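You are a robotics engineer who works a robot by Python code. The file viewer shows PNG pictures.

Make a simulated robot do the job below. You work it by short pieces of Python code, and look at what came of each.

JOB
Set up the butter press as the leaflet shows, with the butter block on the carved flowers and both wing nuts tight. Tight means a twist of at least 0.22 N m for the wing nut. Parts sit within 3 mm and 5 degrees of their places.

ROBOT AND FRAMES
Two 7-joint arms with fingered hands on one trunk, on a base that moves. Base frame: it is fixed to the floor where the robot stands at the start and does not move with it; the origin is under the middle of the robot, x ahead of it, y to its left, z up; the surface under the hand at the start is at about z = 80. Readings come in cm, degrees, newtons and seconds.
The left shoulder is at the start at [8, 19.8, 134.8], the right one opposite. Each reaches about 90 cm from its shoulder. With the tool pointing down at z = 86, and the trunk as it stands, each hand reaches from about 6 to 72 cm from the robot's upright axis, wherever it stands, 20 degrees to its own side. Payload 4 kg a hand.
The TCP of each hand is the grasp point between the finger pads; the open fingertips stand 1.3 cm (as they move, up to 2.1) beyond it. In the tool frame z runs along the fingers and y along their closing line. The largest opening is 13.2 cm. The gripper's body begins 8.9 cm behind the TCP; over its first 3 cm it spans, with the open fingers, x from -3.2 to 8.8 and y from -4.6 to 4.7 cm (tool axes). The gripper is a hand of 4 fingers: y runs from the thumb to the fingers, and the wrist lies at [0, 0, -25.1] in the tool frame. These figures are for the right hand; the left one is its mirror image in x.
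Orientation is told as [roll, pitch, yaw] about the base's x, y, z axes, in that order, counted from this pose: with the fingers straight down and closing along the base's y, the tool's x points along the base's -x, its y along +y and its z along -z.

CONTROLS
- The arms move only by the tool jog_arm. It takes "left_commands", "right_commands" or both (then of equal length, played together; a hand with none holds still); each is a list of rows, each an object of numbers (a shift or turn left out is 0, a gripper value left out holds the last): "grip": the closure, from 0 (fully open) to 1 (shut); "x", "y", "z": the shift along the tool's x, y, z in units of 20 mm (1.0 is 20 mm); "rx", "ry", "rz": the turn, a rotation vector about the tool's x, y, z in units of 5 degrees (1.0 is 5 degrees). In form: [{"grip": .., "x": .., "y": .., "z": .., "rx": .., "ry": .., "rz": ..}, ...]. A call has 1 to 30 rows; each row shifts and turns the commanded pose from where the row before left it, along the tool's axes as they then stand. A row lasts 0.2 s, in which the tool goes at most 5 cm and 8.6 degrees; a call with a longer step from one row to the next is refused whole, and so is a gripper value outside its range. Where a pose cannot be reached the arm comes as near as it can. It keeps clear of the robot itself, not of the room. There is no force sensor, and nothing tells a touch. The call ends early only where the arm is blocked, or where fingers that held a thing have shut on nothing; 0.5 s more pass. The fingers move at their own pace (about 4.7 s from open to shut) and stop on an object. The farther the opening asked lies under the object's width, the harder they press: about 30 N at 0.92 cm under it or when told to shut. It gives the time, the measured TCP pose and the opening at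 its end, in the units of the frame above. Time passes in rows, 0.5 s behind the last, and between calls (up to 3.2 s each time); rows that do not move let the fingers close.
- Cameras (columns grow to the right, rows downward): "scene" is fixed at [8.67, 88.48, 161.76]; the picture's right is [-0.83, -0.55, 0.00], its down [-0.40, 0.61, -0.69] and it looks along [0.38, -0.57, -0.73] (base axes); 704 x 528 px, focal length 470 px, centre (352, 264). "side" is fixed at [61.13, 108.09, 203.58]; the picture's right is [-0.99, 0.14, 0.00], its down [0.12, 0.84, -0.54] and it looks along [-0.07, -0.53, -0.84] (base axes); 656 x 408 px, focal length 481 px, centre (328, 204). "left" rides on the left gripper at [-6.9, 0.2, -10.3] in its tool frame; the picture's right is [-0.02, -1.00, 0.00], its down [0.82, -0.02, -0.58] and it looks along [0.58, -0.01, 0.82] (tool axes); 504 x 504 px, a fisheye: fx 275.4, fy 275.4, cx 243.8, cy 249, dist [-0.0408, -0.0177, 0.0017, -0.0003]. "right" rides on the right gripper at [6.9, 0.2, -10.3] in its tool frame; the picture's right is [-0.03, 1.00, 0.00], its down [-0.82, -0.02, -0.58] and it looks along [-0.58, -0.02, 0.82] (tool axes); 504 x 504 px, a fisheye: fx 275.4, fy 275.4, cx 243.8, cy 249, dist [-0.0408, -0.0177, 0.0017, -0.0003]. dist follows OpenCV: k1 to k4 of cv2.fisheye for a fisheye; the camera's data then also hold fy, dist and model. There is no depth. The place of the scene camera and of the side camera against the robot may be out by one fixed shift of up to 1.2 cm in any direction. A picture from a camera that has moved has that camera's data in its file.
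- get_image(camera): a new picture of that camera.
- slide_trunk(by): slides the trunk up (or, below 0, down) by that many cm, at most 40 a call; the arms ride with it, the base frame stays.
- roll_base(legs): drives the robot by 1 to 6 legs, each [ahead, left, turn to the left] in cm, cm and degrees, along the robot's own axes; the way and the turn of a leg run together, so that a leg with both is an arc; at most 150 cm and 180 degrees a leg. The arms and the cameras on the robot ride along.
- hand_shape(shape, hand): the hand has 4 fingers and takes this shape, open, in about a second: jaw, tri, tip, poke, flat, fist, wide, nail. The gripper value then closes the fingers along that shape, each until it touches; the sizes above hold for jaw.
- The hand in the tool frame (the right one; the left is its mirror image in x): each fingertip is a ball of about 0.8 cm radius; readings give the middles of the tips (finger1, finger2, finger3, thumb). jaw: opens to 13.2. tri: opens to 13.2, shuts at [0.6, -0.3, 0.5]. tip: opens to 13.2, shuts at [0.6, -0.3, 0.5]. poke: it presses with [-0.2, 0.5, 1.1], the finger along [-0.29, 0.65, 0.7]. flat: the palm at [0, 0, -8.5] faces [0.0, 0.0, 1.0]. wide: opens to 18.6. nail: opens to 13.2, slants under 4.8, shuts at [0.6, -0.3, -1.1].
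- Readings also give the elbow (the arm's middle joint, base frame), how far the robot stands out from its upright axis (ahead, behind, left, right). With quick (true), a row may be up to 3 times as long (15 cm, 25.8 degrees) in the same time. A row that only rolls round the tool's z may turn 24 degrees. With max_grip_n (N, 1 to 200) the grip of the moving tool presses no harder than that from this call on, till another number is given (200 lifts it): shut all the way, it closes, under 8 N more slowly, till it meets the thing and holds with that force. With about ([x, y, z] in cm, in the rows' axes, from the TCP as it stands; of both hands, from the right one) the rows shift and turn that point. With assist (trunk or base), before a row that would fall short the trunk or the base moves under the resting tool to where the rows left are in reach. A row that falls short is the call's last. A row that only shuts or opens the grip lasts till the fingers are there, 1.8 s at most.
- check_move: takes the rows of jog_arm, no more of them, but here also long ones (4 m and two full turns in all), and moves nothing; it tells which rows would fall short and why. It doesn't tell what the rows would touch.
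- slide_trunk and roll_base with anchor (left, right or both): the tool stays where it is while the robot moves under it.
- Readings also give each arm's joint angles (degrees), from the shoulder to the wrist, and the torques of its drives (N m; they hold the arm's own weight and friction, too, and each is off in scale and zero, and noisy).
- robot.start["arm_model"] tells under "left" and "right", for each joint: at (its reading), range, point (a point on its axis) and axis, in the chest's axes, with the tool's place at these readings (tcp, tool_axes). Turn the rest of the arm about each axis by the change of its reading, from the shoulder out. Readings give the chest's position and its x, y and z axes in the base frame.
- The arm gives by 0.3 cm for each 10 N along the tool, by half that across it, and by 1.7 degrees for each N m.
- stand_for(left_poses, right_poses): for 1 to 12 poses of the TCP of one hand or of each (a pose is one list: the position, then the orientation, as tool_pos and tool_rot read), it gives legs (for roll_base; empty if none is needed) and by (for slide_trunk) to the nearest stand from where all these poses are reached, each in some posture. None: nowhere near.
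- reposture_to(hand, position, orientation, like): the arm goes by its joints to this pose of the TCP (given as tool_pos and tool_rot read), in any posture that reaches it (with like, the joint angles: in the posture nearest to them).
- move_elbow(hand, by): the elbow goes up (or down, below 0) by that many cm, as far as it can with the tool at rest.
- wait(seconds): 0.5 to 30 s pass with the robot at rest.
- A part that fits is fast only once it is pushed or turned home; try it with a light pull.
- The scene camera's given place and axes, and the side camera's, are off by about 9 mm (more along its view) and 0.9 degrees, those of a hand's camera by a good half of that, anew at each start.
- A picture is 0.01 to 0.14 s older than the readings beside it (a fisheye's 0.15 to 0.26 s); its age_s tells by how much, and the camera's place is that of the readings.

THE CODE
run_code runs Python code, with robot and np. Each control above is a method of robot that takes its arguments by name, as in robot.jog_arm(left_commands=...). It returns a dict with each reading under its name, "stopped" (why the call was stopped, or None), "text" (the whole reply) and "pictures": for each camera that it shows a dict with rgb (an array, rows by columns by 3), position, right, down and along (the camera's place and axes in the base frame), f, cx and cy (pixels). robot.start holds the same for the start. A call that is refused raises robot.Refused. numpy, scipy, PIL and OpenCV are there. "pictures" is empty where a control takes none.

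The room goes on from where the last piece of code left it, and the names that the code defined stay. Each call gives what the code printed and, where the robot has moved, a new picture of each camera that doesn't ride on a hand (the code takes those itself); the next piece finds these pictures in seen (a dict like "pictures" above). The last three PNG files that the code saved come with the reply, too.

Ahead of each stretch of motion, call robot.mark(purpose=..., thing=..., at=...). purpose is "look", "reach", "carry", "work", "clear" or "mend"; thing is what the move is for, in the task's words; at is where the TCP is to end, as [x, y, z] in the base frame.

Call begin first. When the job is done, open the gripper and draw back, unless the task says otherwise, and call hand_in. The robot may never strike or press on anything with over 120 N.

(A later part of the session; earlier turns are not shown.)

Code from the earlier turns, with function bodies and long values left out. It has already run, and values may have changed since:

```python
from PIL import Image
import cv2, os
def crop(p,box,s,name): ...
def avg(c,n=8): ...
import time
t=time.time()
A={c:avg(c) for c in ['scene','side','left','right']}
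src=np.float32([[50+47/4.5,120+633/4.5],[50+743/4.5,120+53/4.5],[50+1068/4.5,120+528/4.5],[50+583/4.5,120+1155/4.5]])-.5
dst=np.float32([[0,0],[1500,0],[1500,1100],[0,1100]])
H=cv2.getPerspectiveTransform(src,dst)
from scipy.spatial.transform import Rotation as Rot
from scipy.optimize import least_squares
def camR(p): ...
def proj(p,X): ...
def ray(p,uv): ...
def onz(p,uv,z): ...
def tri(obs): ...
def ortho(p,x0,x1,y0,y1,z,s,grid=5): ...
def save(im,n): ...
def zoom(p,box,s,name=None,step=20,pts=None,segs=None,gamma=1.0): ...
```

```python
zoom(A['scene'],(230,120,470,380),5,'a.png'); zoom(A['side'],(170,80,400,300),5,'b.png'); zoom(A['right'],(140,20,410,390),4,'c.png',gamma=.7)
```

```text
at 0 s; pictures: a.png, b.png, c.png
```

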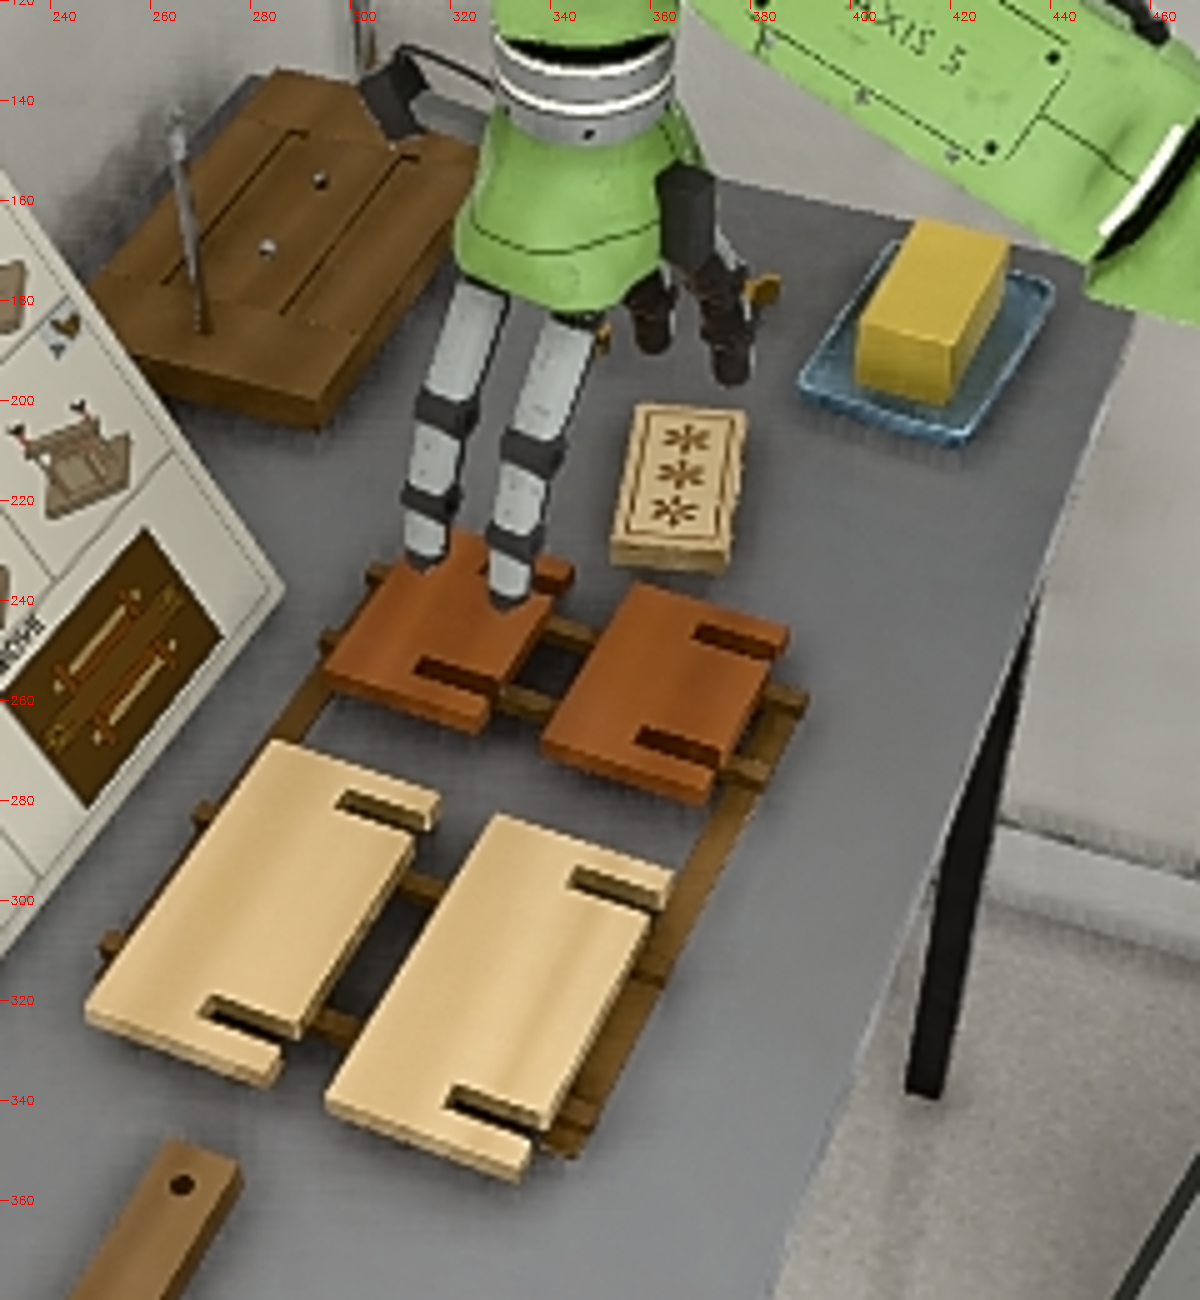

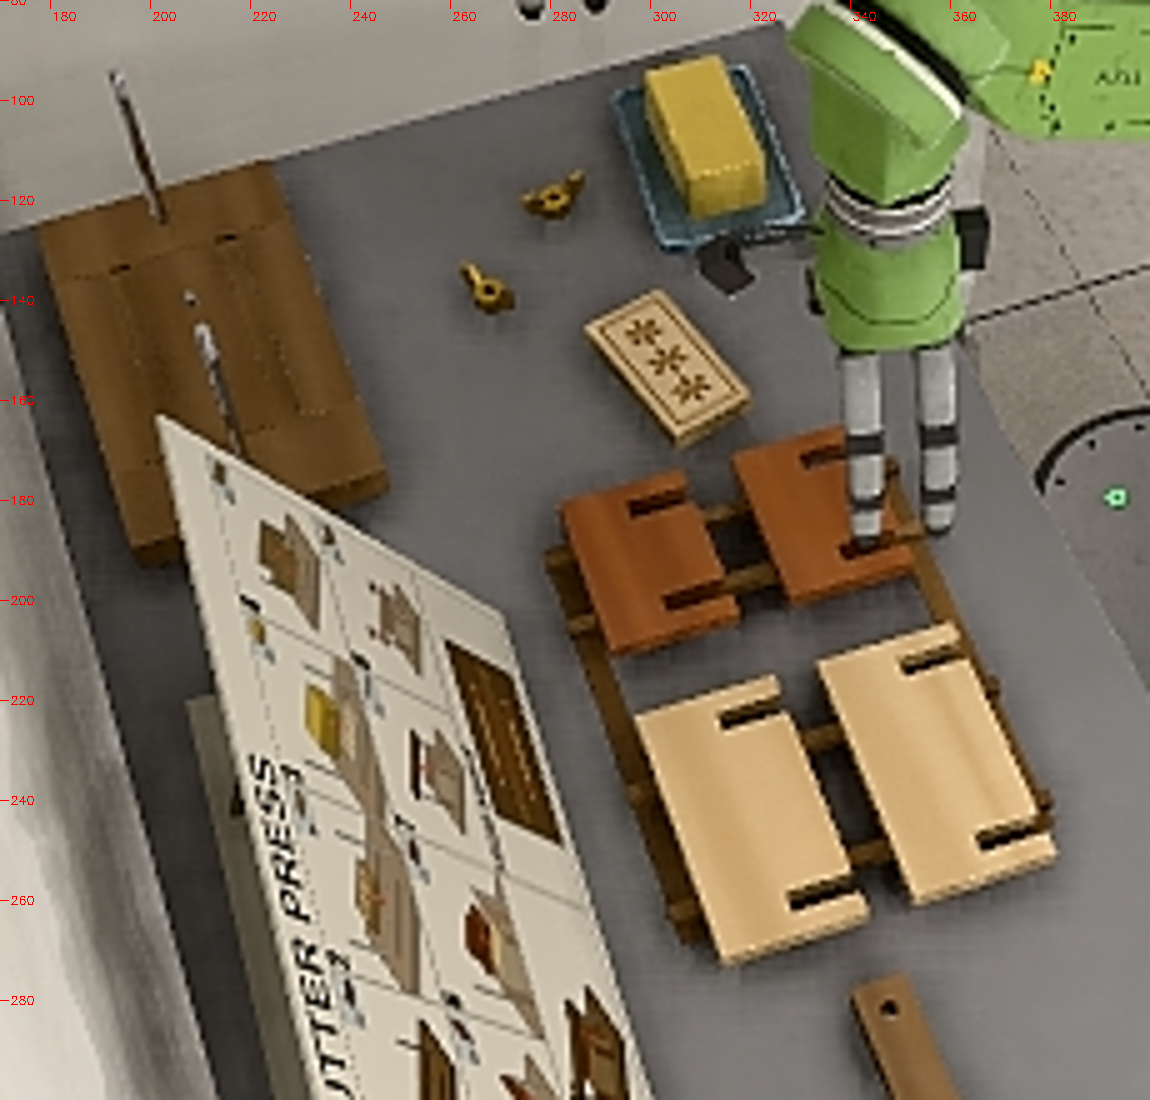

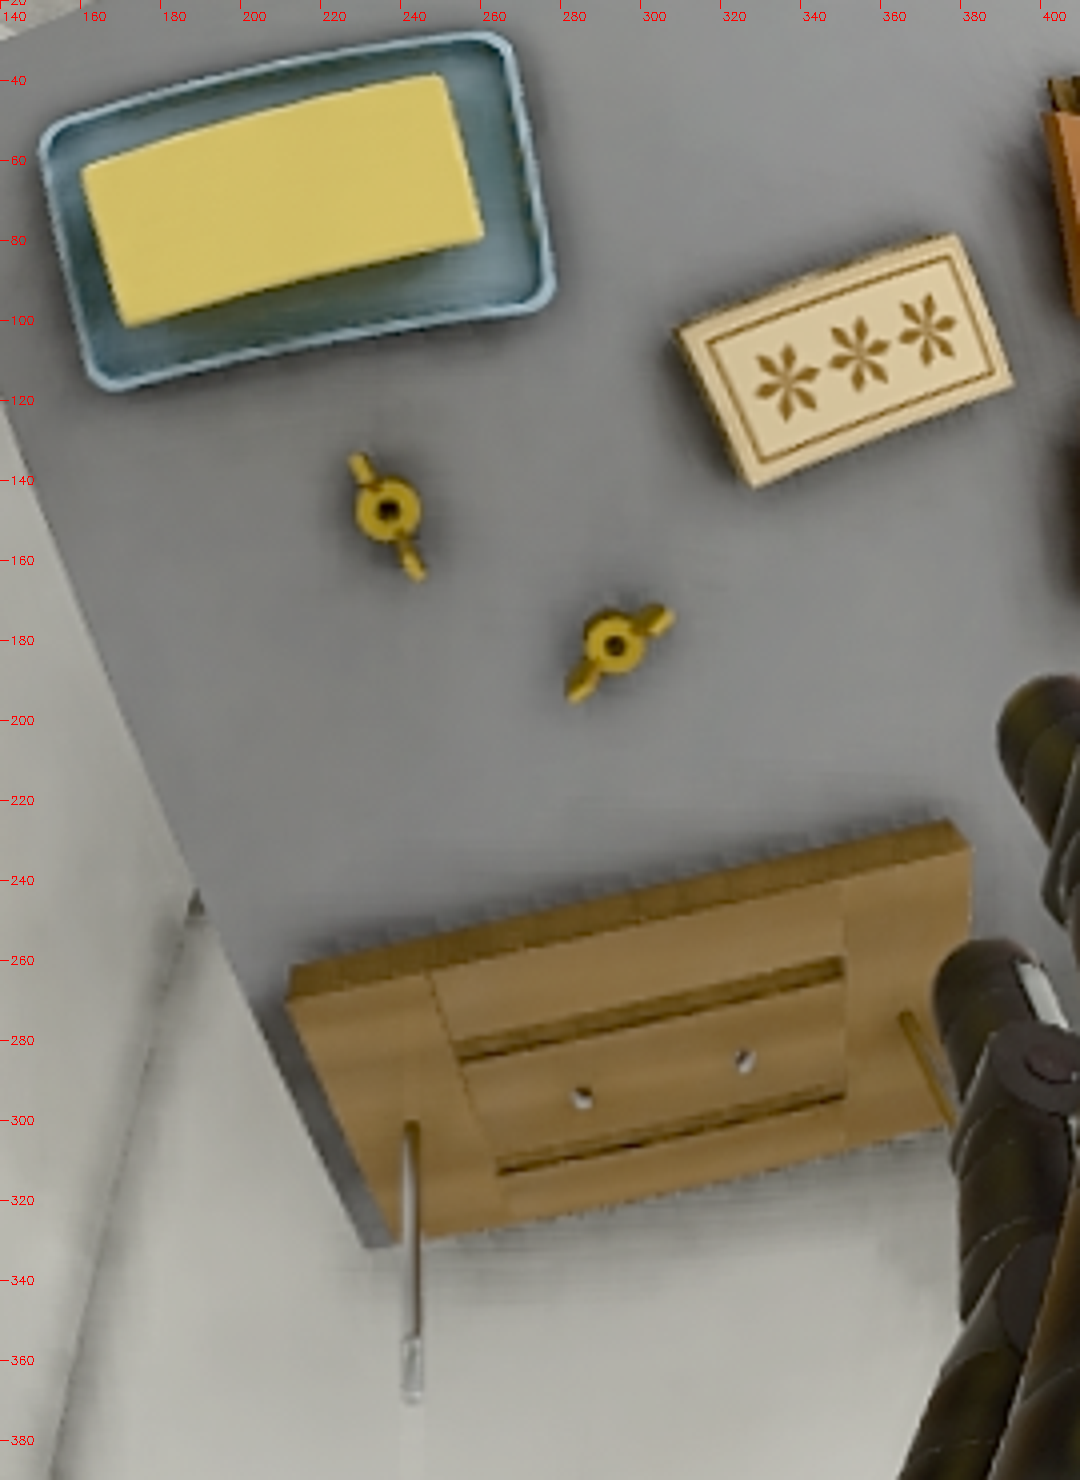

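```python
OB=[]
def add(cam,o,s,**k):
    for n,uv in k.items(): OB.append((cam,n,np.array(o)+np.array(uv)/s))
add('left',(0,0),5,LFfl=(404,383),LFfr=(1023,155),LFnr=(1089,481),LFnl=(475,665),LNfl=(502,758),LNfr=(1113,586),LNnr=(1177,918),LNnl=(603,1039),barr=(332,699))
add('left',(240,0),5,SFfl=(37,122),SFfr=(516,112),SFnr=(565,399),SFnl=(95,425),SNfl=(120,553),SNfr=(579,525),SNnr=(592,823),SNnl=(165,868),fl_l=(775,508),fl_m=(851,489),fl_r=(921,472),Bfl=(1171,724),Bnl=(1166,878),nut2=(1180,472))
add('right',(260,20),5,fl_r=(383,478),fl_m=(474,443),fl_l=(559,411),SNnr=(720,142),SNnl=(980,197),SNfl=(1014,423),SNfr=(766,399),SFnr=(777,503),SFnl=(1020,516),SFfl=(1017,743),SFfr=(779,762),LFnr=(1098,509),LFfr=(1095,738),LNfr=(1091,438),nut1=(169,807))
add('right',(140,20),4,Bnr=(81,168),Bnl=(442,74),Bfl=(484,236),Bfr=(125,327),nut2=(388,510),basenr=(286,1000),basenl=(971,846),basefr=(398,1243),basenlb=(948,818),pinr=(583,1100),pinl=(744,1062),rodrf=(411,1127),rodrt=(412,1400),rodlf=(906,1016))
add('scene',(230,120),5,LFfl=(85,1005),LFfr=(273,740),LFnr=(438,793),LFnl=(273,1069),LNfl=(326,1094),LNfr=(497,814),LNnr=(676,873),LNnl=(522,1163),SFfl=(325,668),SFnl=(480,716),SFnr=(574,565),SNfl=(541,738),SNfr=(637,583),SNnr=(790,626),SNnl=(708,787),fl_l=(674,511),fl_m=(681,474),fl_r=(687,439),Bfl=(858,322),Bnl=(953,341),Bnr=(1010,237),Bfr=(918,219),barr=(182,1185),basenl=(320,399),basenlb=(320,431),basefr=(278,68),pinl=(267,247),pinr=(320,179),rodlf=(204,330),rodlt=(175,115))
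add('side',(170,80),5,LFfl=(725,957),LFfr=(636,716),LFnr=(775,675),LFnl=(868,909),LNfl=(917,895),LNfr=(817,662),LNnr=(955,622),LNnl=(1056,848),SFfl=(615,646),SFfr=(559,503),SFnr=(682,470),SFnl=(740,612),SNfl=(795,595),SNfr=(731,454),fl_l=(691,387),fl_m=(667,359),fl_r=(644,332),Bfl=(689,180),Bnl=(766,163),Bnr=(720,56),Bfr=(646,71),barr=(889,1007),nut1=(489,290),nut2=(553,199),basenl=(387,470),basenr=(268,160),basefr=(38,226),pinr=(190,296),rodrf=(162,220),rodrt=(115,73),rodlt=(203,326))
def corr(p,c):
    R=camR(p); q=dict(p); q['position']=p['position']+np.asarray(c[:3])@R
    R2=Rot.from_rotvec(np.radians(c[3:6])).as_matrix().T@R; q['right'],q['down'],q['along']=R2; return q
cams=['scene','side','left','right']; names=sorted({n for _,n,_ in OB})
X0=np.array([tri([(A[c],uv) for c,m,uv in OB if m==n])[0] for n in names])
sig=np.array([[.8,.8,1,.6,.6,.6]]*2+[[.3,.3,.4,.35,.35,.35]]*2)
def res(x):
    C=x[:24].reshape(4,6); X=x[24:].reshape(-1,3); Q={c:corr(A[c],C[i]) for i,c in enumerate(cams)}
    return np.concatenate([(proj(Q[c],X[names.index(n)])-uv)/.4 for c,n,uv in OB]+[(C/sig).ravel()])
s=least_squares(res,np.r_[np.zeros(24),X0.ravel()],loss='soft_l1')
C0=s.x[:24].reshape(4,6); print(C0, np.std(s.fun[:-24])*.4)
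PT=dict(zip(names,s.x[24:].reshape(-1,3)))
for n in names: print(n,PT[n])
d=lambda a,b:round(float(np.linalg.norm(PT[a]-PT[b])),2)
for w in ['LF','LN','SF','SN','B']: print(w,d(w+'fl',w+'fr'),d(w+'nl',w+'nr'),d(w+'fl',w+'nl'),d(w+'fr',w+'nr'))
print(d('pinl','pinr'),d('rodlf','rodrf'),d('rodlt','rodrt'),d('basenl','basenr'),d('basenr','basefr'))
def Rm(rpy): return Rot.from_euler('xyz',rpy,degrees=True).as_matrix()@np.diag([-1.,1,-1])
def rpy(R): return Rot.from_matrix(R@np.diag([-1.,1,-1])).as_euler('xyz',degrees=True)
S=robot.start
ims=[]
for i,h in [(2,'left'),(3,'right')]:
    tips=np.array(S[h+'_fingertips'])@Rm(S[h+'_tool_rot']).T+S[h+'_tool_pos']
    q=corr(A[h],C0[i]); segs=[]
    for t in tips:
        v=t-q['position']; v/=np.linalg.norm(v); a=np.cross(v,[0,0,1]); a/=np.linalg.norm(a); b=np.cross(v,a)
        c=[t+.8*(a*np.cos(k)+b*np.sin(k)) for k in np.linspace(0,2*np.pi,25)]; segs+=list(zip(c[:-1],c[1:]))
    ims.append(zoom(q,(30,170,470,330),3.2,segs=segs,gamma=.6))
save(np.vstack(ims),'a.png')
```

```text
[[ 0.83  0.13 -0.29 -0.48 -0.37 -0.47]
 [ 0.1  -0.06  0.07  0.01 -0.04  0.26]
 [ 0.03  0.01 -0.82  0.1   0.45  0.2 ]
 [ 0.06 -0.12  0.3   0.24 -0.14  0.33]] 0.23205393965389112
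Bfl [52.44 -1.42 85.4 ]
Bfr [ 54.42 -11.56  85.33]
Bnl [47.41 -2.41 85.7 ]
Bnr [ 49.23 -12.47  85.53]
LFfl [57.2  53.28 83.55]
LFfr [60.4  37.42 83.34]
LFnl [48.94 51.53 83.6 ]
LFnr [52.04 35.79 83.33]
LNfl [46.3  51.12 83.54]
LNfr [49.46 35.24 83.19]
LNnl [38.03 49.39 83.6 ]
LNnr [41.06 33.65 83.21]
SFfl [61.22 32.72 83.45]
SFfr [63.43 21.75 83.35]
SFnl [53.47 31.22 83.36]
SFnr [55.63 20.3  83.33]
SNfl [50.36 30.57 83.33]
SNfr [52.48 19.63 83.36]
SNnl [42.57 29.05 83.35]
SNnr [44.76 18.1  83.32]
barr [48.7  57.14 82.74]
basefr [95.52 -5.49 83.57]
basenl [73.63 17.76 83.52]
basenlb [73.7  17.72 81.29]
basenr [80.33 -9.29 83.28]
fl_l [54.25 13.4  82.31]
fl_m [55.52 10.91 82.32]
fl_r [56.79  8.4  82.27]
nut1 [66.41  3.07 81.91]
nut2 [61.54 -4.45 81.76]
pinl [83.81  9.48 84.05]
pinr [85.5   2.7  84.09]
rodlf [82.09 16.81 83.7 ]
rodlt [82.18 16.4  96.84]
rodrf [87.36 -4.59 83.57]
rodrt [87.28 -4.51 97.26]
LF 16.18 16.04 8.44 8.52
LN 16.19 16.03 8.44 8.56
SF 11.19 11.13 7.89 7.93
SN 11.15 11.17 7.94 7.87
B 10.34 10.22 5.14 5.27
6.99 22.04 21.52 27.87 15.65
at 0 s; pictures: a.png
```

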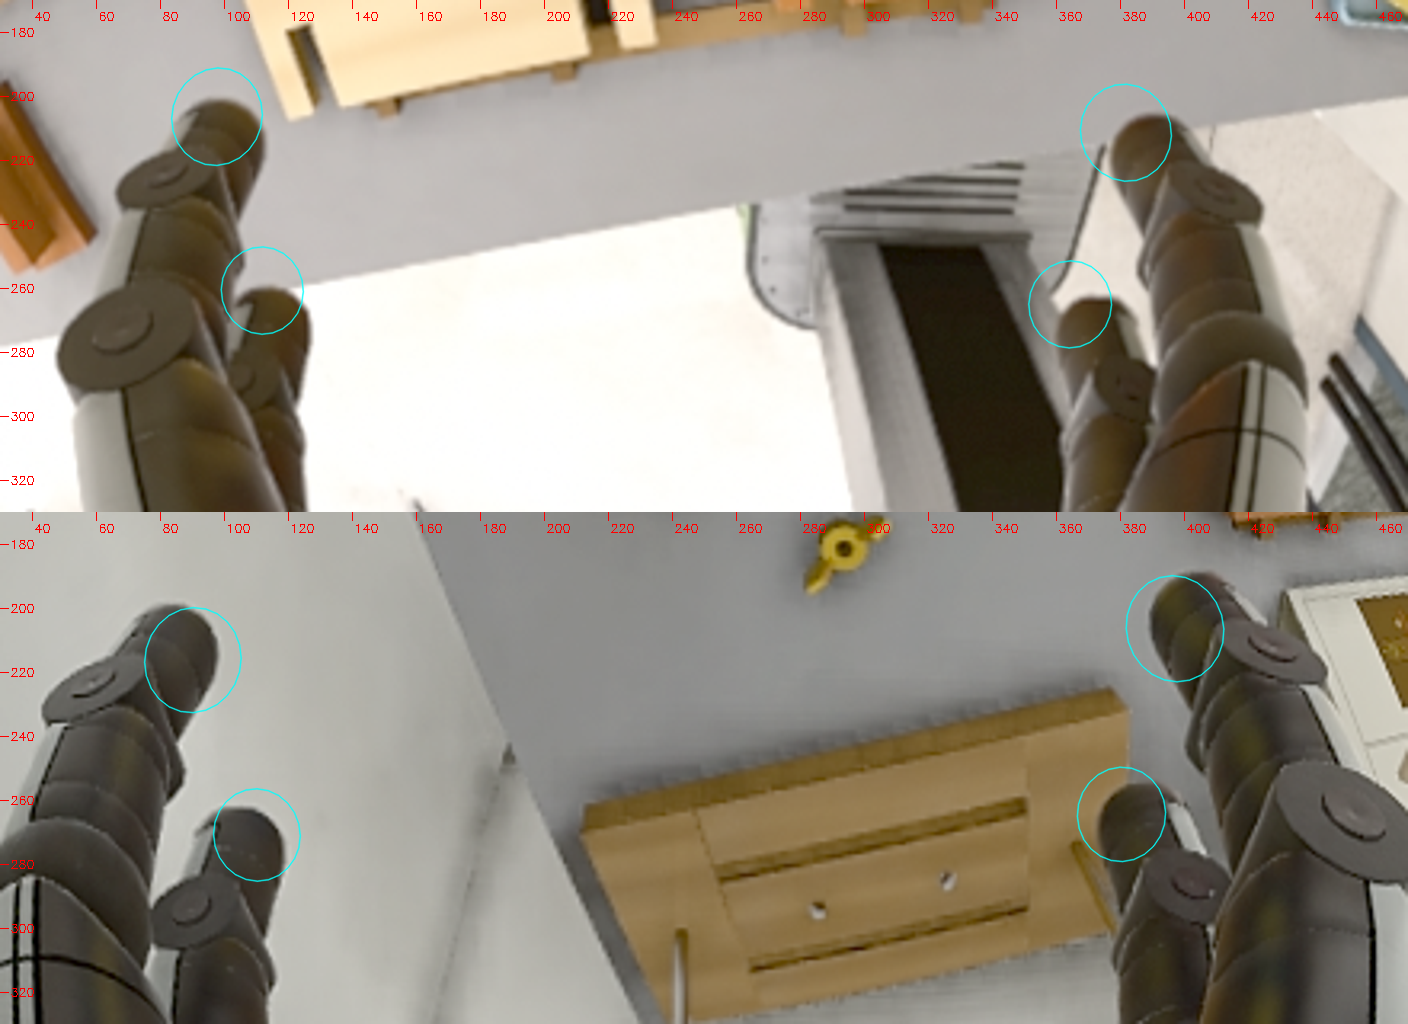

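```python
from scipy.ndimage import map_coordinates, gaussian_filter
def samp(img,uv): return np.stack([map_coordinates(img[...,k],[uv[...,1]-.5,uv[...,0]-.5],order=1,mode='nearest') for k in range(3)],-1)
def fimg(p):
    if '_f' not in p: p['_f']=gaussian_filter(p['rgb'].astype(np.float32),(.6,.6,0))
    return p['_f']
def edge(p,uv,n,w,thr=4,pref=None):
    ts=np.arange(-w,w+.01,.25); img=fimg(p)
    q=uv[:,None]+ts[None,:,None]*n[:,None]; tg=np.stack([-n[:,1],n[:,0]],-1)[:,None]
    g=sum(samp(img,q+.6*n[:,None]+k*tg)-samp(img,q-.6*n[:,None]+k*tg) for k in (-.8,0,.8))/3
    g=np.linalg.norm(g,axis=-1); gw=g*np.exp(-.5*(ts/(pref or w))**2); i=gw.argmax(1); out=np.zeros(len(uv)); ok=np.zeros(len(uv),bool)
    for j,k in enumerate(i):
        while 0<k<len(ts)-1 and max(g[j,k-1],g[j,k+1])>g[j,k]: k+=1 if g[j,k+1]>g[j,k-1] else -1
        if 1<k<len(ts)-2 and g[j,k]>thr:
            a,b,c=g[j,k-2],g[j,k],g[j,k+2]; den=a-2*b+c
            if den<0: out[j]=ts[k]+.5*np.clip(.5*(a-c)/den,-1,1); ok[j]=True
    return uv+out[:,None]*n,ok
def fitball(p,c,r,a0,a1):
    c=np.array(c,float); an=np.radians(np.linspace(a0,a1,30)); n=np.stack([np.cos(an),-np.sin(an)],-1)
    e,ok=edge(p,c+r*n,n,4); D=ray(p,e[ok])
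    s=least_squares(lambda x:(np.arccos(D@ray(p,x[:2]))-x[2])*275,[*c,r/275],loss='soft_l1',f_scale=.2)
    return s.x,np.std(s.fun),e[ok]
f=lambda x,y:(30+x/3.2,170+(y%512)/3.2)
TIPS={'left':[((-1.8,7.4,.5),f(219,148),15,-20,130),((1.8,7.4,.5),f(270,333),13,-20,130),((-1.8,-7.4,.5),f(1155,162),14.5,50,200),((1.8,-7.4,.5),f(1097,340),13,50,200)],
'right':[((1.8,-7.4,.5),f(172,652),15,-20,130),((-1.8,-7.4,.5),f(243,852),13.5,-20,130),((1.8,7.4,.5),f(1196,623),15,50,200),((-1.8,7.4,.5),f(1140,828),13.5,50,200)]}
TB={}
for h in TIPS:
    TB[h]=[]
    for t,c,r,a0,a1 in TIPS[h]:
        x,sd,e=fitball(A[h],c,r,a0,a1); W=np.array(t)@Rm(S[h+'_tool_rot']).T+S[h+'_tool_pos']
        TB[h].append((np.array(t),x,e)); print(h,t,x[:2],'nominal',proj(A[h],W),'r',round(np.sin(x[2])*np.linalg.norm(W-A[h]['position']),3),round(sd,2))
    R=Rm(S[h+'_tool_rot']); print(np.round((A[h]['position']-S[h+'_tool_pos'])@R,3).tolist(),np.round(camR(A[h])@R,4).tolist())
print(S['left_tool_rot'],S['right_tool_rot'])
```

```text
left (-1.8, 7.4, 0.5) [ 97.98 216.88] nominal [ 93.26 202.66] r 0.798 0.14
left (1.8, 7.4, 0.5) [113.91 273.89] nominal [109.01 260.65] r 0.805 0.18
left (-1.8, -7.4, 0.5) [391.3  220.96] nominal [391.77 209.03] r 0.767 0.11
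left (1.8, -7.4, 0.5) [372.84 275.44] nominal [373.4 265.9] r 0.754 0.28
[-6.95, 0.08, -10.48] [[-0.0241, -0.9997, 0.0009], [0.816, -0.0202, -0.5776], [0.5775, -0.0131, 0.8163]]
right (1.8, -7.4, 0.5) [ 82.98 215.48] nominal [ 93.2  210.66] r 0.82 0.11
right (-1.8, -7.4, 0.5) [104.81 277.18] nominal [112.16 267.54] r 0.852 0.15
right (1.8, 7.4, 0.5) [404.97 205.91] nominal [394.72 203.99] r 0.832 0.12
right (-1.8, 7.4, 0.5) [386.99 269.41] nominal [378.65 262.46] r 0.822 0.19
[6.966, 0.208, -10.295] [[-0.0257, 0.9997, 0.002], [-0.8147, -0.0198, -0.5795], [-0.5793, -0.0165, 0.8149]]
[0.0, 0.0, 0.0] [0.1, 0.2, 0.0]
at 0 s; pictures: none, as the robot has not moved
```

```python
MNT={'left':(np.array([-6.92,.2,-10.32]),camR(A['left'])@Rm([0,0,0])),'right':(np.array([6.92,.2,-10.32]),camR(A['right'])@Rm([0,0,0]))}
def toolof(p,h):
    R=camR(p).T@MNT[h][1]; return p['position']-R@MNT[h][0],R
for h in MNT: print(toolof(A[h],h)[0],S[h+'_tool_pos'])
def res2(x):
    C=x[:24].reshape(4,6); r=[res(x[:-2]),x[-2:]/.08]
    for i,h in [(2,'left'),(3,'right')]:
        q=corr(A[h],C[i]); o,R=toolof(A[h],h)
        for t,b,e in TB[h]: r.append((proj(q,o+R@(t+[0,np.sign(t[1])*x[-2],x[-1]]))-b[:2])/.7)
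    return np.concatenate(r)
s2=least_squares(res2,np.r_[s.x,0,0],loss='soft_l1',f_scale=2)
C0=s2.x[:24].reshape(4,6); print(C0,s2.x[-2:],s2.fun[-16:]*.7,np.std(s2.fun[:2*len(OB)])*.4)
PT=dict(zip(names,s2.x[24:-2].reshape(-1,3)))
for n in names: print(n,PT[n])
for w in ['LF','LN','SF','SN','B']: print(w,d(w+'fl',w+'fr'),d(w+'nl',w+'nr'),d(w+'fl',w+'nl'),d(w+'fr',w+'nr'))
print(d('pinl','pinr'),d('rodlf','rodrf'),d('rodlt','rodrt'),d('basenl','basenr'),d('basenr','basefr'))
K={c:corr(A[c],C0[i]) for i,c in enumerate(cams)}
print('leg',onz(K['scene'],[411.2,338.6],0),onz(K['scene'],[418,340],0))
for uv in [(490,328),(470,345),(440,410),(450,432),(555,492),(580,485),(600,440),(565,367),(515,332)]: print(uv,onz(K['scene'],uv,24))
print('estop',tri([(K['scene'],[470.5,405]),(K['side'],[406.7,227.3])]),'led',tri([(K['scene'],[501,347]),(K['side'],[393.3,179.5])]))
print('column',onz(K['scene'],[535,442],24),onz(K['scene'],[560,378],24))
print('table',onz(K['right'],[116,43],80),onz(K['left'],[10,282],80),onz(K['right'],[231.5,332],80))
print(robot.stand_for(right_poses=[[85,6,86,0,0,14],[87.3,-4.6,100,0,0,14],[85,6,105,0,0,14],[51,-7,83,0,0,100]],left_poses=[[35,69,84,0,0,14],[85,6,100,0,0,100]]))
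```

```text
[ 46.28  32.99 104.11] [46.25, 33.11, 103.95]
[ 59.85  -3.59 106.79] [59.86, -3.58, 106.79]
[[ 0.3   0.4  -0.16 -0.61 -0.23 -0.4 ]
 [-0.36  0.39  0.14 -0.04  0.05  0.34]
 [-0.14 -0.5  -0.42  0.26  0.4   0.33]
 [ 0.01 -0.22  1.    0.47 -0.15  0.46]] [-0.05 -0.04] [-0.18 -0.31  0.04 -0.98  0.13  0.6  -0.08  0.7   0.03  0.77  0.06 -0.6  -0.16  0.33  0.09 -0.64] 0.23059498730784136
Bfl [52.63 -1.42 84.62]
Bfr [ 54.6  -11.61  84.54]
Bnl [47.57 -2.41 84.92]
Bnr [ 49.39 -12.52  84.72]
LFfl [57.53 53.49 82.83]
LFfr [60.7  37.58 82.6 ]
LFnl [49.23 51.74 82.88]
LFnr [52.31 35.97 82.61]
LNfl [46.59 51.34 82.81]
LNfr [49.72 35.42 82.47]
LNnl [38.3  49.62 82.87]
LNnr [41.29 33.84 82.48]
SFfl [61.51 32.85 82.71]
SFfr [63.71 21.82 82.58]
SFnl [53.73 31.37 82.63]
SFnr [55.87 20.39 82.57]
SNfl [50.6  30.73 82.61]
SNfr [52.71 19.73 82.6 ]
SNnl [42.78 29.22 82.63]
SNnr [44.96 18.23 82.58]
barr [49.02 57.38 82.01]
basefr [95.85 -5.59 82.68]
basenl [73.93 17.79 82.71]
basenlb [74.   17.75 80.47]
basenr [80.59 -9.37 82.44]
fl_l [54.47 13.47 81.55]
fl_m [55.74 10.96 81.55]
fl_r [57.01  8.44 81.5 ]
nut1 [66.66  3.06 81.1 ]
nut2 [61.74 -4.48 81.01]
pinl [84.13  9.46 83.22]
pinr [85.81  2.64 83.25]
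rodlf [82.43 16.82 82.87]
rodlt [82.51 16.4  96.1 ]
rodrf [87.65 -4.67 82.72]
rodrt [87.61 -4.6  96.44]
LF 16.23 16.07 8.48 8.54
LN 16.23 16.06 8.46 8.57
SF 11.25 11.19 7.93 7.97
SN 11.2 11.21 7.96 7.89
B 10.39 10.28 5.17 5.3
7.02 22.12 21.62 27.96 15.72
leg [ 47.79 -14.34   0.  ] [ 45.16 -15.29   0.  ]
(490, 328) [ 20.9  -18.54  24.  ]
(470, 345) [23.85 -8.04 24.  ]
(440, 410) [21.75 19.03 24.  ]
(450, 432) [16.11 23.64 24.  ]
(555, 492) [-15.35  22.88  24.  ]
(580, 485) [-20.55  17.18  24.  ]
(600, 440) [-21.89   1.04  24.  ]
(565, 367) [ -5.88 -17.71  24.  ]
(515, 332) [ 12.93 -21.85  24.  ]
estop (array([14.51, 12.99, 25.59]), [array([ 0.2, -0.3]), array([0. , 0.2])]) led (array([ 14.63, -12.62,  24.94]), [array([ 0.1, -0.2]), array([-0. ,  0.2])])
column [-6.08 12.38 24.  ] [ -5.75 -12.73  24.  ]
table [ 44.02 -20.24  80.  ] [18.54 90.88 80.  ] [99.66 -7.48 80.  ]
{'stopped': None, 'text': 'legs: None\nby: None', 'legs': None, 'by': None, 'pictures': {}}
at 0 s; pictures: scene, side
```

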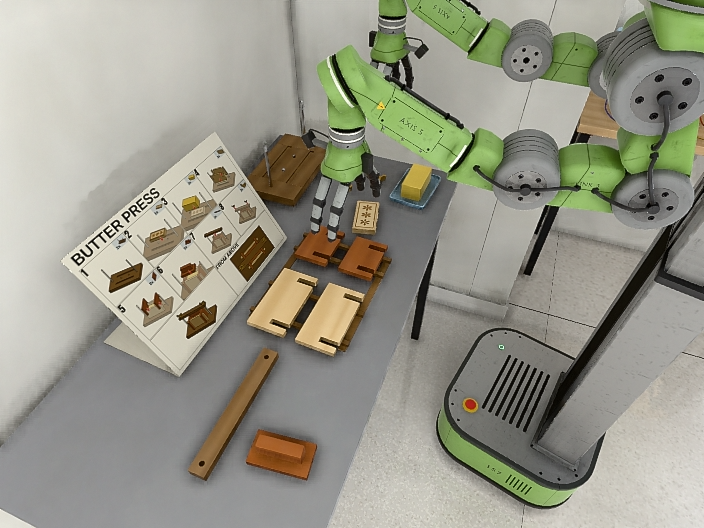

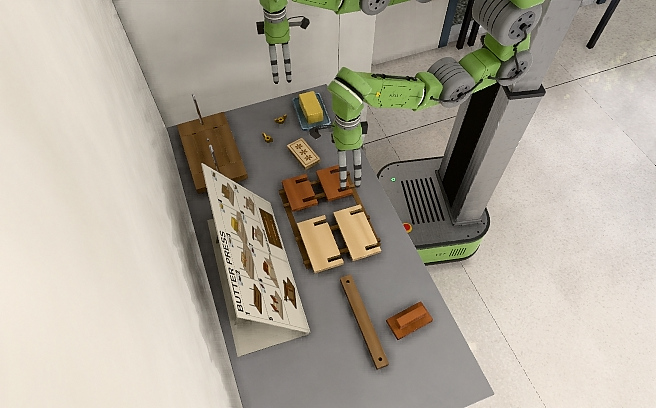

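```python
AM=robot.start['arm_model']
def rodr(a,t):
    Kx=np.array([[0,-a[2],a[1]],[a[2],0,-a[0]],[-a[1],a[0],0]]); return np.eye(3)+np.sin(t)*Kx+(1-np.cos(t))*Kx@Kx
AMn={h:dict(at=np.array(m['at']),P=np.array(m['point']),A=np.array(m['axis'])/np.linalg.norm(m['axis'],axis=1)[:,None],tcp=np.array(m['tcp']),T=np.array(m['tool_axes']).T,rg=np.array(m['range'])) for h,m in AM.items()}
def fk(h,q):
    m=AMn[h]; R=np.eye(3); t=np.zeros(3); pts=[]; ax=[]
    for i in range(7):
        pts.append(R@m['P'][i]+t); ax.append(R@m['A'][i])
        Ri=rodr(m['A'][i],np.radians(q[i]-m['at'][i])); t=R@(m['P'][i]-Ri@m['P'][i])+t; R=R@Ri
    return R@m['tcp']+t,R@m['T'],np.array(pts),np.array(ax)
def Rz(a): return Rot.from_euler('z',a,degrees=True).as_matrix()
def ik(h,pos,R,st,q0,it=120):
    c=np.array([st[0],st[1],135+st[3]])+Rz(st[2])@[.5,.15,0]; Q=Rz(st[2]); p=Q.T@(np.array(pos)-c); Rt=Q.T@R; q=np.array(q0,float); rg=AMn[h]['rg']
    for k in range(it):
        x,Rc,P,Ax=fk(h,q); e=np.r_[p-x,20*Rot.from_matrix(Rt@Rc.T).as_rotvec()]
        n=np.linalg.norm(e)
        if n<.02: break
        J=np.vstack([np.cross(Ax,x-P).T,20*Ax.T]); e=e*min(1,4/n); fr=np.ones(7)
        for _ in range(3):
            Jf=J*fr; dq=np.degrees(Jf.T@np.linalg.solve(Jf@Jf.T+.5*np.eye(6),e))
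            hit=((q<=rg[:,0]+1e-6)&(dq<0))|((q>=rg[:,1]-1e-6)&(dq>0))
            if not hit.any(): break
            fr[hit]=0
        q=np.clip(q+dq,rg[:,0],rg[:,1])
    return q,n,P@Q.T+c
def chain(h,poses,st,q0=None,show=True):
    q=AMn[h]['at'] if q0 is None else q0; bad=0
    for nm,pos,R in poses:
        q,e,P=ik(h,pos,R,st,q); bad+=e>.1
        if show: print(h[0],nm.ljust(8),np.round(q).astype(int),'err %.1f'%e,'j3',np.round(P[2]),'j4',np.round(P[3]),'wr',np.round(P[5]))
    return bad
Y=lambda a:Rm([0,0,a])
def Rax(ax,a): return Rot.from_rotvec(np.radians(a)*np.array(ax,float)/np.linalg.norm(ax)).as_matrix()
def hoposes(Hc,az,tl):
    # az: azimuth of wall's length axis; tl: tilt of left hand toward the right
    G=Rz(az)@Rax([1,0,0],-tl); up=G@[0,-1,0]
    return dict(Ll=(Hc,G@Y(90)),Ls=(Hc,G@Y(-90)),R=(np.array(Hc)+3.5*up,Rz(az)@Rax([1,0,0],90-tl)@Y(0)))
for st in [(23,16,-8,-5),(25,15,-5,-5),(22,13,-10,-8)]:
    print(st); ho=hoposes([58,12,105],-5,50)
    chain('right',[('plate',[55.7,11,81.5],Y(27)),('over',[85,6,100],Y(14)),('place',[85,6,84],Y(14)),('butter',[51,-7,83],Y(11)),('ho',*ho['R']),('longF',[88.3,6.8,89.5],Y(104)),('nut',[87.6,-4.6,96],Y(104)),('nut2',[82.4,16.8,96],Y(0))],st)
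    chain('left',[('LF',[55,44.7,82],Y(11)),('hoL',*ho['Ll']),('LN',[44,42.5,82],Y(11)),('SF',[58.7,26.6,82],Y(11)),('hoS',*ho['Ls']),('SN',[47.8,24.5,82],Y(11)),('lid',[34.5,69.3,83],Y(20)),('mid',[60,35,105],Y(-30)),('lidP',[85,6,91],Y(-76)),('mid',[60,35,105],Y(10)),('bar',[46.5,68,81.5],Y(102)),('mid',[60,35,105],Y(102)),('barP',[85,6,93],Y(104))],st)
print('leaflet',tri([(K['scene'],[215.1,131.8]),(K['side'],[201.5,163])]),tri([(K['scene'],[60.4,260.7]),(K['side'],[237,317])]),tri([(K['scene'],[287.3,237.3]),(K['side'],[270.5,202])]))
print('cam housing',tri([(K['scene'],[230+392/5,120+97/5]),(K['side'],[170+725/5,80+265/5])]),tri([(K['scene'],[230+358/5,120+86/5]),(K['side'],[170+697/5,80+262/5])]))
```

```text
(23, 16, -8, -5)
r plate    [-38 -26  44  90 126 140  39] err 0.0 j3 [ 22.  -8. 115.] j4 [ 30.  -4. 100.] wr [ 56.  11. 107.]
r over     [-19  41  35  37 119 148  26] err 0.0 j3 [ 39.  -3. 117.] j4 [ 56.   1. 117.] wr [ 85.   6. 125.]
r place    [-19  43   9  43 141 116  48] err 0.0 j3 [ 40.  -3. 118.] j4 [ 55.   0. 110.] wr [ 85.   6. 109.]
r butter   [ -2 -41  41 110 123 144  16] err 0.0 j3 [ 18.  -4. 117.] j4 [ 21.  -4. 100.] wr [ 51.  -7. 108.]
r ho       [ -5 -48  95  83 153 164  45] err 0.2 j3 [ 16.  -4. 119.] j4 [ 31.  -5. 110.] wr [ 56.  -6. 127.]
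r longF    [-19  54  22  12 146 106 -37] err 0.0 j3 [ 42.  -2. 120.] j4 [ 59.   1. 120.] wr [ 88.   7. 115.]
r nut      [ -8  44  45   6 140 118 -54] err 0.0 j3 [ 40.  -5. 118.] j4 [ 57.  -5. 121.] wr [ 88.  -5. 121.]
r nut2     [-30  39  37  29 131 133  62] err 0.0 j3 [ 38.  -1. 117.] j4 [ 54.   6. 117.] wr [ 82.  17. 121.]
l LF       [  34  -51   60   95   47 -131  123] err 0.0 j3 [ 22.  29. 119.] j4 [ 28.  31. 103.] wr [ 55.  45. 107.]
l hoL      [  6 -66  95  54 107 -97 172] err 16.5 j3 [ 19.  35. 123.] j4 [ 30.  35. 110.] wr [ 60.  34. 103.]
l LN       [  46  -44   13  138   51 -136  114] err 0.0 j3 [ 25.  27. 118.] j4 [ 20.  24. 102.] wr [ 44.  43. 107.]
l SF       [ -10  -38   48   99   53 -139  172] err 0.0 j3 [ 24.  38. 117.] j4 [ 30.  36. 101.] wr [ 59.  27. 107.]
l hoS      [   1  -35   62  106  121 -153  101] err 0.0 j3 [ 24.  36. 116.] j4 [ 35.  34. 103.] wr [ 60.  31. 121.]
l SN       [ -23  -66   58  106   43 -120  172] err 1.1 j3 [ 21.  42. 123.] j4 [ 22.  42. 106.] wr [ 48.  26. 107.]
l lid      [  97  -17   41   88   59 -146   80] err 0.0 j3 [ 34.  30. 114.] j4 [ 34.  40. 100.] wr [ 34.  69. 108.]
l mid      [   9  -66   95  100   74 -164  133] err 4.9 j3 [ 19.  34. 123.] j4 [ 30.  34. 110.] wr [ 56.  35. 127.]
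l lidP     [ -21   43   19   40   46 -128   89] err 0.0 j3 [ 44.  29. 118.] j4 [ 58.  21. 113.] wr [ 85.   6. 116.]
l mid      [  10  -66   95  100   75 -164  172] err 4.9 j3 [ 19.  34. 123.] j4 [ 30.  34. 110.] wr [ 56.  35. 127.]
l bar      [  77  -22   53   74   49 -134  172] err 0.0 j3 [ 32.  29. 114.] j4 [ 36.  40. 102.] wr [ 46.  68. 107.]
l mid      [  43  -66   95   86   66 -124  172] err 20.0 j3 [ 21.  26. 123.] j4 [ 31.  32. 110.] wr [ 54.  49. 120.]
l barP     [ -5 -18  95   2  56 -54 172] err 20.6 j3 [ 29.  36. 114.] j4 [ 46.  32. 114.] wr [ 74.  25. 105.]
(25, 15, -5, -5)
r plate    [-39 -30  44  95 126 140  43] err 0.0 j3 [ 24. -10. 115.] j4 [ 31.  -6. 100.] wr [ 56.  11. 107.]
r over     [-17  30  46  39 114 155  22] err 0.0 j3 [ 40.  -4. 116.] j4 [ 57.  -0. 115.] wr [ 85.   6. 125.]
r place    [-17  32  16  51 137 124  45] err 0.0 j3 [ 40.  -3. 116.] j4 [ 55.  -0. 108.] wr [ 85.   6. 109.]
r butter   [  0 -46  40 116 125 141  19] err 0.0 j3 [ 19.  -4. 118.] j4 [ 21.  -4. 101.] wr [ 51.  -7. 108.]
r ho       [ -3 -56  95  92 152 164  46] err 0.1 j3 [ 17.  -5. 121.] j4 [ 31.  -5. 110.] wr [ 56.  -6. 127.]
r longF    [-17  38  40  14 143 113 -39] err 0.0 j3 [ 42.  -3. 117.] j4 [ 58.   0. 117.] wr [ 88.   7. 115.]
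r nut      [ -6  31  59  10 136 125 -57] err 0.0 j3 [ 40.  -5. 116.] j4 [ 57.  -5. 119.] wr [ 88.  -5. 121.]
r nut2     [-28  30  45  34 126 140  59] err 0.0 j3 [ 39.  -2. 115.] j4 [ 55.   5. 115.] wr [ 82.  17. 121.]
l LF       [  33  -52   58   97   47 -131  120] err 0.0 j3 [ 23.  28. 120.] j4 [ 28.  30. 103.] wr [ 55.  45. 107.]
l hoL      [   4  -66   95   53  108 -100  172] err 16.9 j3 [ 20.  34. 123.] j4 [ 31.  34. 110.] wr [ 61.  34. 103.]
l LN       [  48  -38    1  145   52 -138  110] err 0.0 j3 [ 27.  27. 117.] j4 [ 22.  22. 101.] wr [ 44.  43. 107.]
l SF       [ -12  -39   46  102   54 -140  172] err 0.0 j3 [ 25.  37. 117.] j4 [ 30.  36. 101.] wr [ 59.  27. 107.]
l hoS      [  -2  -37   62  108  123 -154  102] err 0.0 j3 [ 25.  35. 117.] j4 [ 35.  34. 103.] wr [ 60.  31. 121.]
l SN       [ -26  -66   54  110   43 -120  172] err 1.1 j3 [ 22.  42. 123.] j4 [ 22.  42. 106.] wr [ 48.  26. 107.]
l lid      [  96  -15   39   88   59 -147   79] err 0.0 j3 [ 35.  30. 114.] j4 [ 35.  40. 100.] wr [ 34.  69. 108.]
l mid      [   7  -66   95  100   74 -164  132] err 5.1 j3 [ 20.  33. 123.] j4 [ 31.  34. 110.] wr [ 57.  35. 127.]
l lidP     [ -24   38   23   42   48 -131   91] err 0.0 j3 [ 44.  29. 117.] j4 [ 58.  21. 112.] wr [ 85.   6. 116.]
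l mid      [   7  -66   95  100   74 -164  172] err 5.1 j3 [ 20.  33. 123.] j4 [ 31.  34. 110.] wr [ 57.  35. 127.]
l bar      [  76  -20   48   78   51 -136  172] err 0.0 j3 [ 33.  29. 114.] j4 [ 37.  39. 101.] wr [ 46.  68. 107.]
l mid      [  42  -66   95   86   67 -126  172] err 20.1 j3 [ 23.  25. 123.] j4 [ 32.  32. 110.] wr [ 55.  49. 120.]
l barP     [ -8 -18  95   2  57 -55 172] err 20.6 j3 [ 30.  35. 114.] j4 [ 46.  31. 114.] wr [ 75.  25. 104.]
(22, 13, -10, -8)
r plate    [-43 -22  50  84 121 147  37] err 0.0 j3 [ 21. -11. 111.] j4 [31. -5. 98.] wr [ 56.  11. 107.]
r over     [-23  52  27  33 121 147  30] err 0.0 j3 [ 39.  -5. 117.] j4 [ 56.  -1. 117.] wr [ 85.   6. 125.]
r place    [-23  52   4  38 142 116  51] err 0.0 j3 [ 40.  -5. 117.] j4 [ 55.  -1. 110.] wr [ 85.   6. 109.]
r butter   [-12 -40  48 107 113 157  13] err 0.0 j3 [ 16.  -8. 114.] j4 [22. -8. 98.] wr [ 51.  -7. 108.]
r ho       [-13 -39  95  79 152 164  53] err 0.3 j3 [ 16.  -8. 114.] j4 [ 32.  -8. 108.] wr [ 56.  -6. 127.]
r longF    [-23  74  -3  14 148 103 -33] err 0.0 j3 [ 42.  -4. 123.] j4 [ 59.  -0. 121.] wr [ 88.   7. 115.]
r nut      [-13  55  38   2 141 117 -50] err 0.0 j3 [ 40.  -7. 117.] j4 [ 57.  -6. 122.] wr [ 88.  -5. 121.]
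r nut2     [-34  52  27  24 133 131  66] err 0.0 j3 [ 39.  -2. 117.] j4 [ 55.   4. 117.] wr [ 82.  17. 121.]
l LF       [  42  -49   65   92   53 -139  122] err 0.0 j3 [ 23.  24. 116.] j4 [ 30.  29. 101.] wr [ 55.  45. 107.]
l hoL      [  15  -66   95   57  110 -104  172] err 18.4 j3 [ 18.  30. 120.] j4 [ 29.  31. 107.] wr [ 60.  33. 102.]
l LN       [  57  -41   21  136   65 -154  119] err 0.0 j3 [ 26.  23. 114.] j4 [24. 21. 97.] wr [ 44.  43. 107.]
l SF       [   0  -40   52  101   61 -149  172] err 0.0 j3 [ 23.  33. 114.] j4 [30. 32. 98.] wr [ 59.  27. 107.]
l hoS      [  10  -47   83   94  134 -164  105] err 0.0 j3 [ 21.  31. 115.] j4 [ 34.  31. 104.] wr [ 60.  31. 121.]
l SN       [ -14  -66   55  115   48 -131  172] err 0.3 j3 [ 19.  37. 120.] j4 [ 20.  37. 103.] wr [ 48.  25. 107.]
l lid      [  99  -11   44   82   65 -154   87] err 0.0 j3 [ 33.  28. 111.] j4 [34. 40. 98.] wr [ 34.  69. 108.]
l mid      [  18  -66   95  104   74 -164  126] err 6.5 j3 [ 18.  29. 120.] j4 [ 30.  30. 107.] wr [ 54.  34. 126.]
l lidP     [ -16   38   27   43   53 -138   93] err 0.0 j3 [ 43.  27. 114.] j4 [ 58.  19. 110.] wr [ 85.   6. 116.]
l mid      [  18  -66   95  104   74 -164  166] err 6.5 j3 [ 18.  29. 120.] j4 [ 30.  30. 107.] wr [ 54.  34. 126.]
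l bar      [  81  -18   62   63   51 -135  172] err 0.0 j3 [ 32.  26. 111.] j4 [ 36.  39. 101.] wr [ 46.  68. 107.]
l mid      [  49  -66   95   93   65 -127  172] err 19.4 j3 [ 21.  22. 120.] j4 [ 30.  29. 107.] wr [ 52.  46. 120.]
l barP     [  1 -14  95   2  56 -62 172] err 20.8 j3 [ 29.  32. 111.] j4 [ 46.  29. 112.] wr [ 76.  24. 104.]
leaflet (array([ 82.89,  30.36, 106.15]), [array([-0.1,  0.1]), array([ 0. , -0.1])]) (array([ 75.66,  72.01, 106.41]), [array([-0.5,  0.6]), array([-0.1, -0.6])]) (array([67.84, 28.07, 80.78]), [array([ 0.2, -0.2]), array([0. , 0.2])])
cam housing (array([ 54.09,  33.57, 116.31]), [array([ 0.3, -0.4]), array([-0. ,  0.4])]) (array([ 55.44,  33.56, 116.45]), [array([ 0.9, -1.4]), array([-0.1,  1.2])])
at 0 s; pictures: none, as the robot has not moved
```

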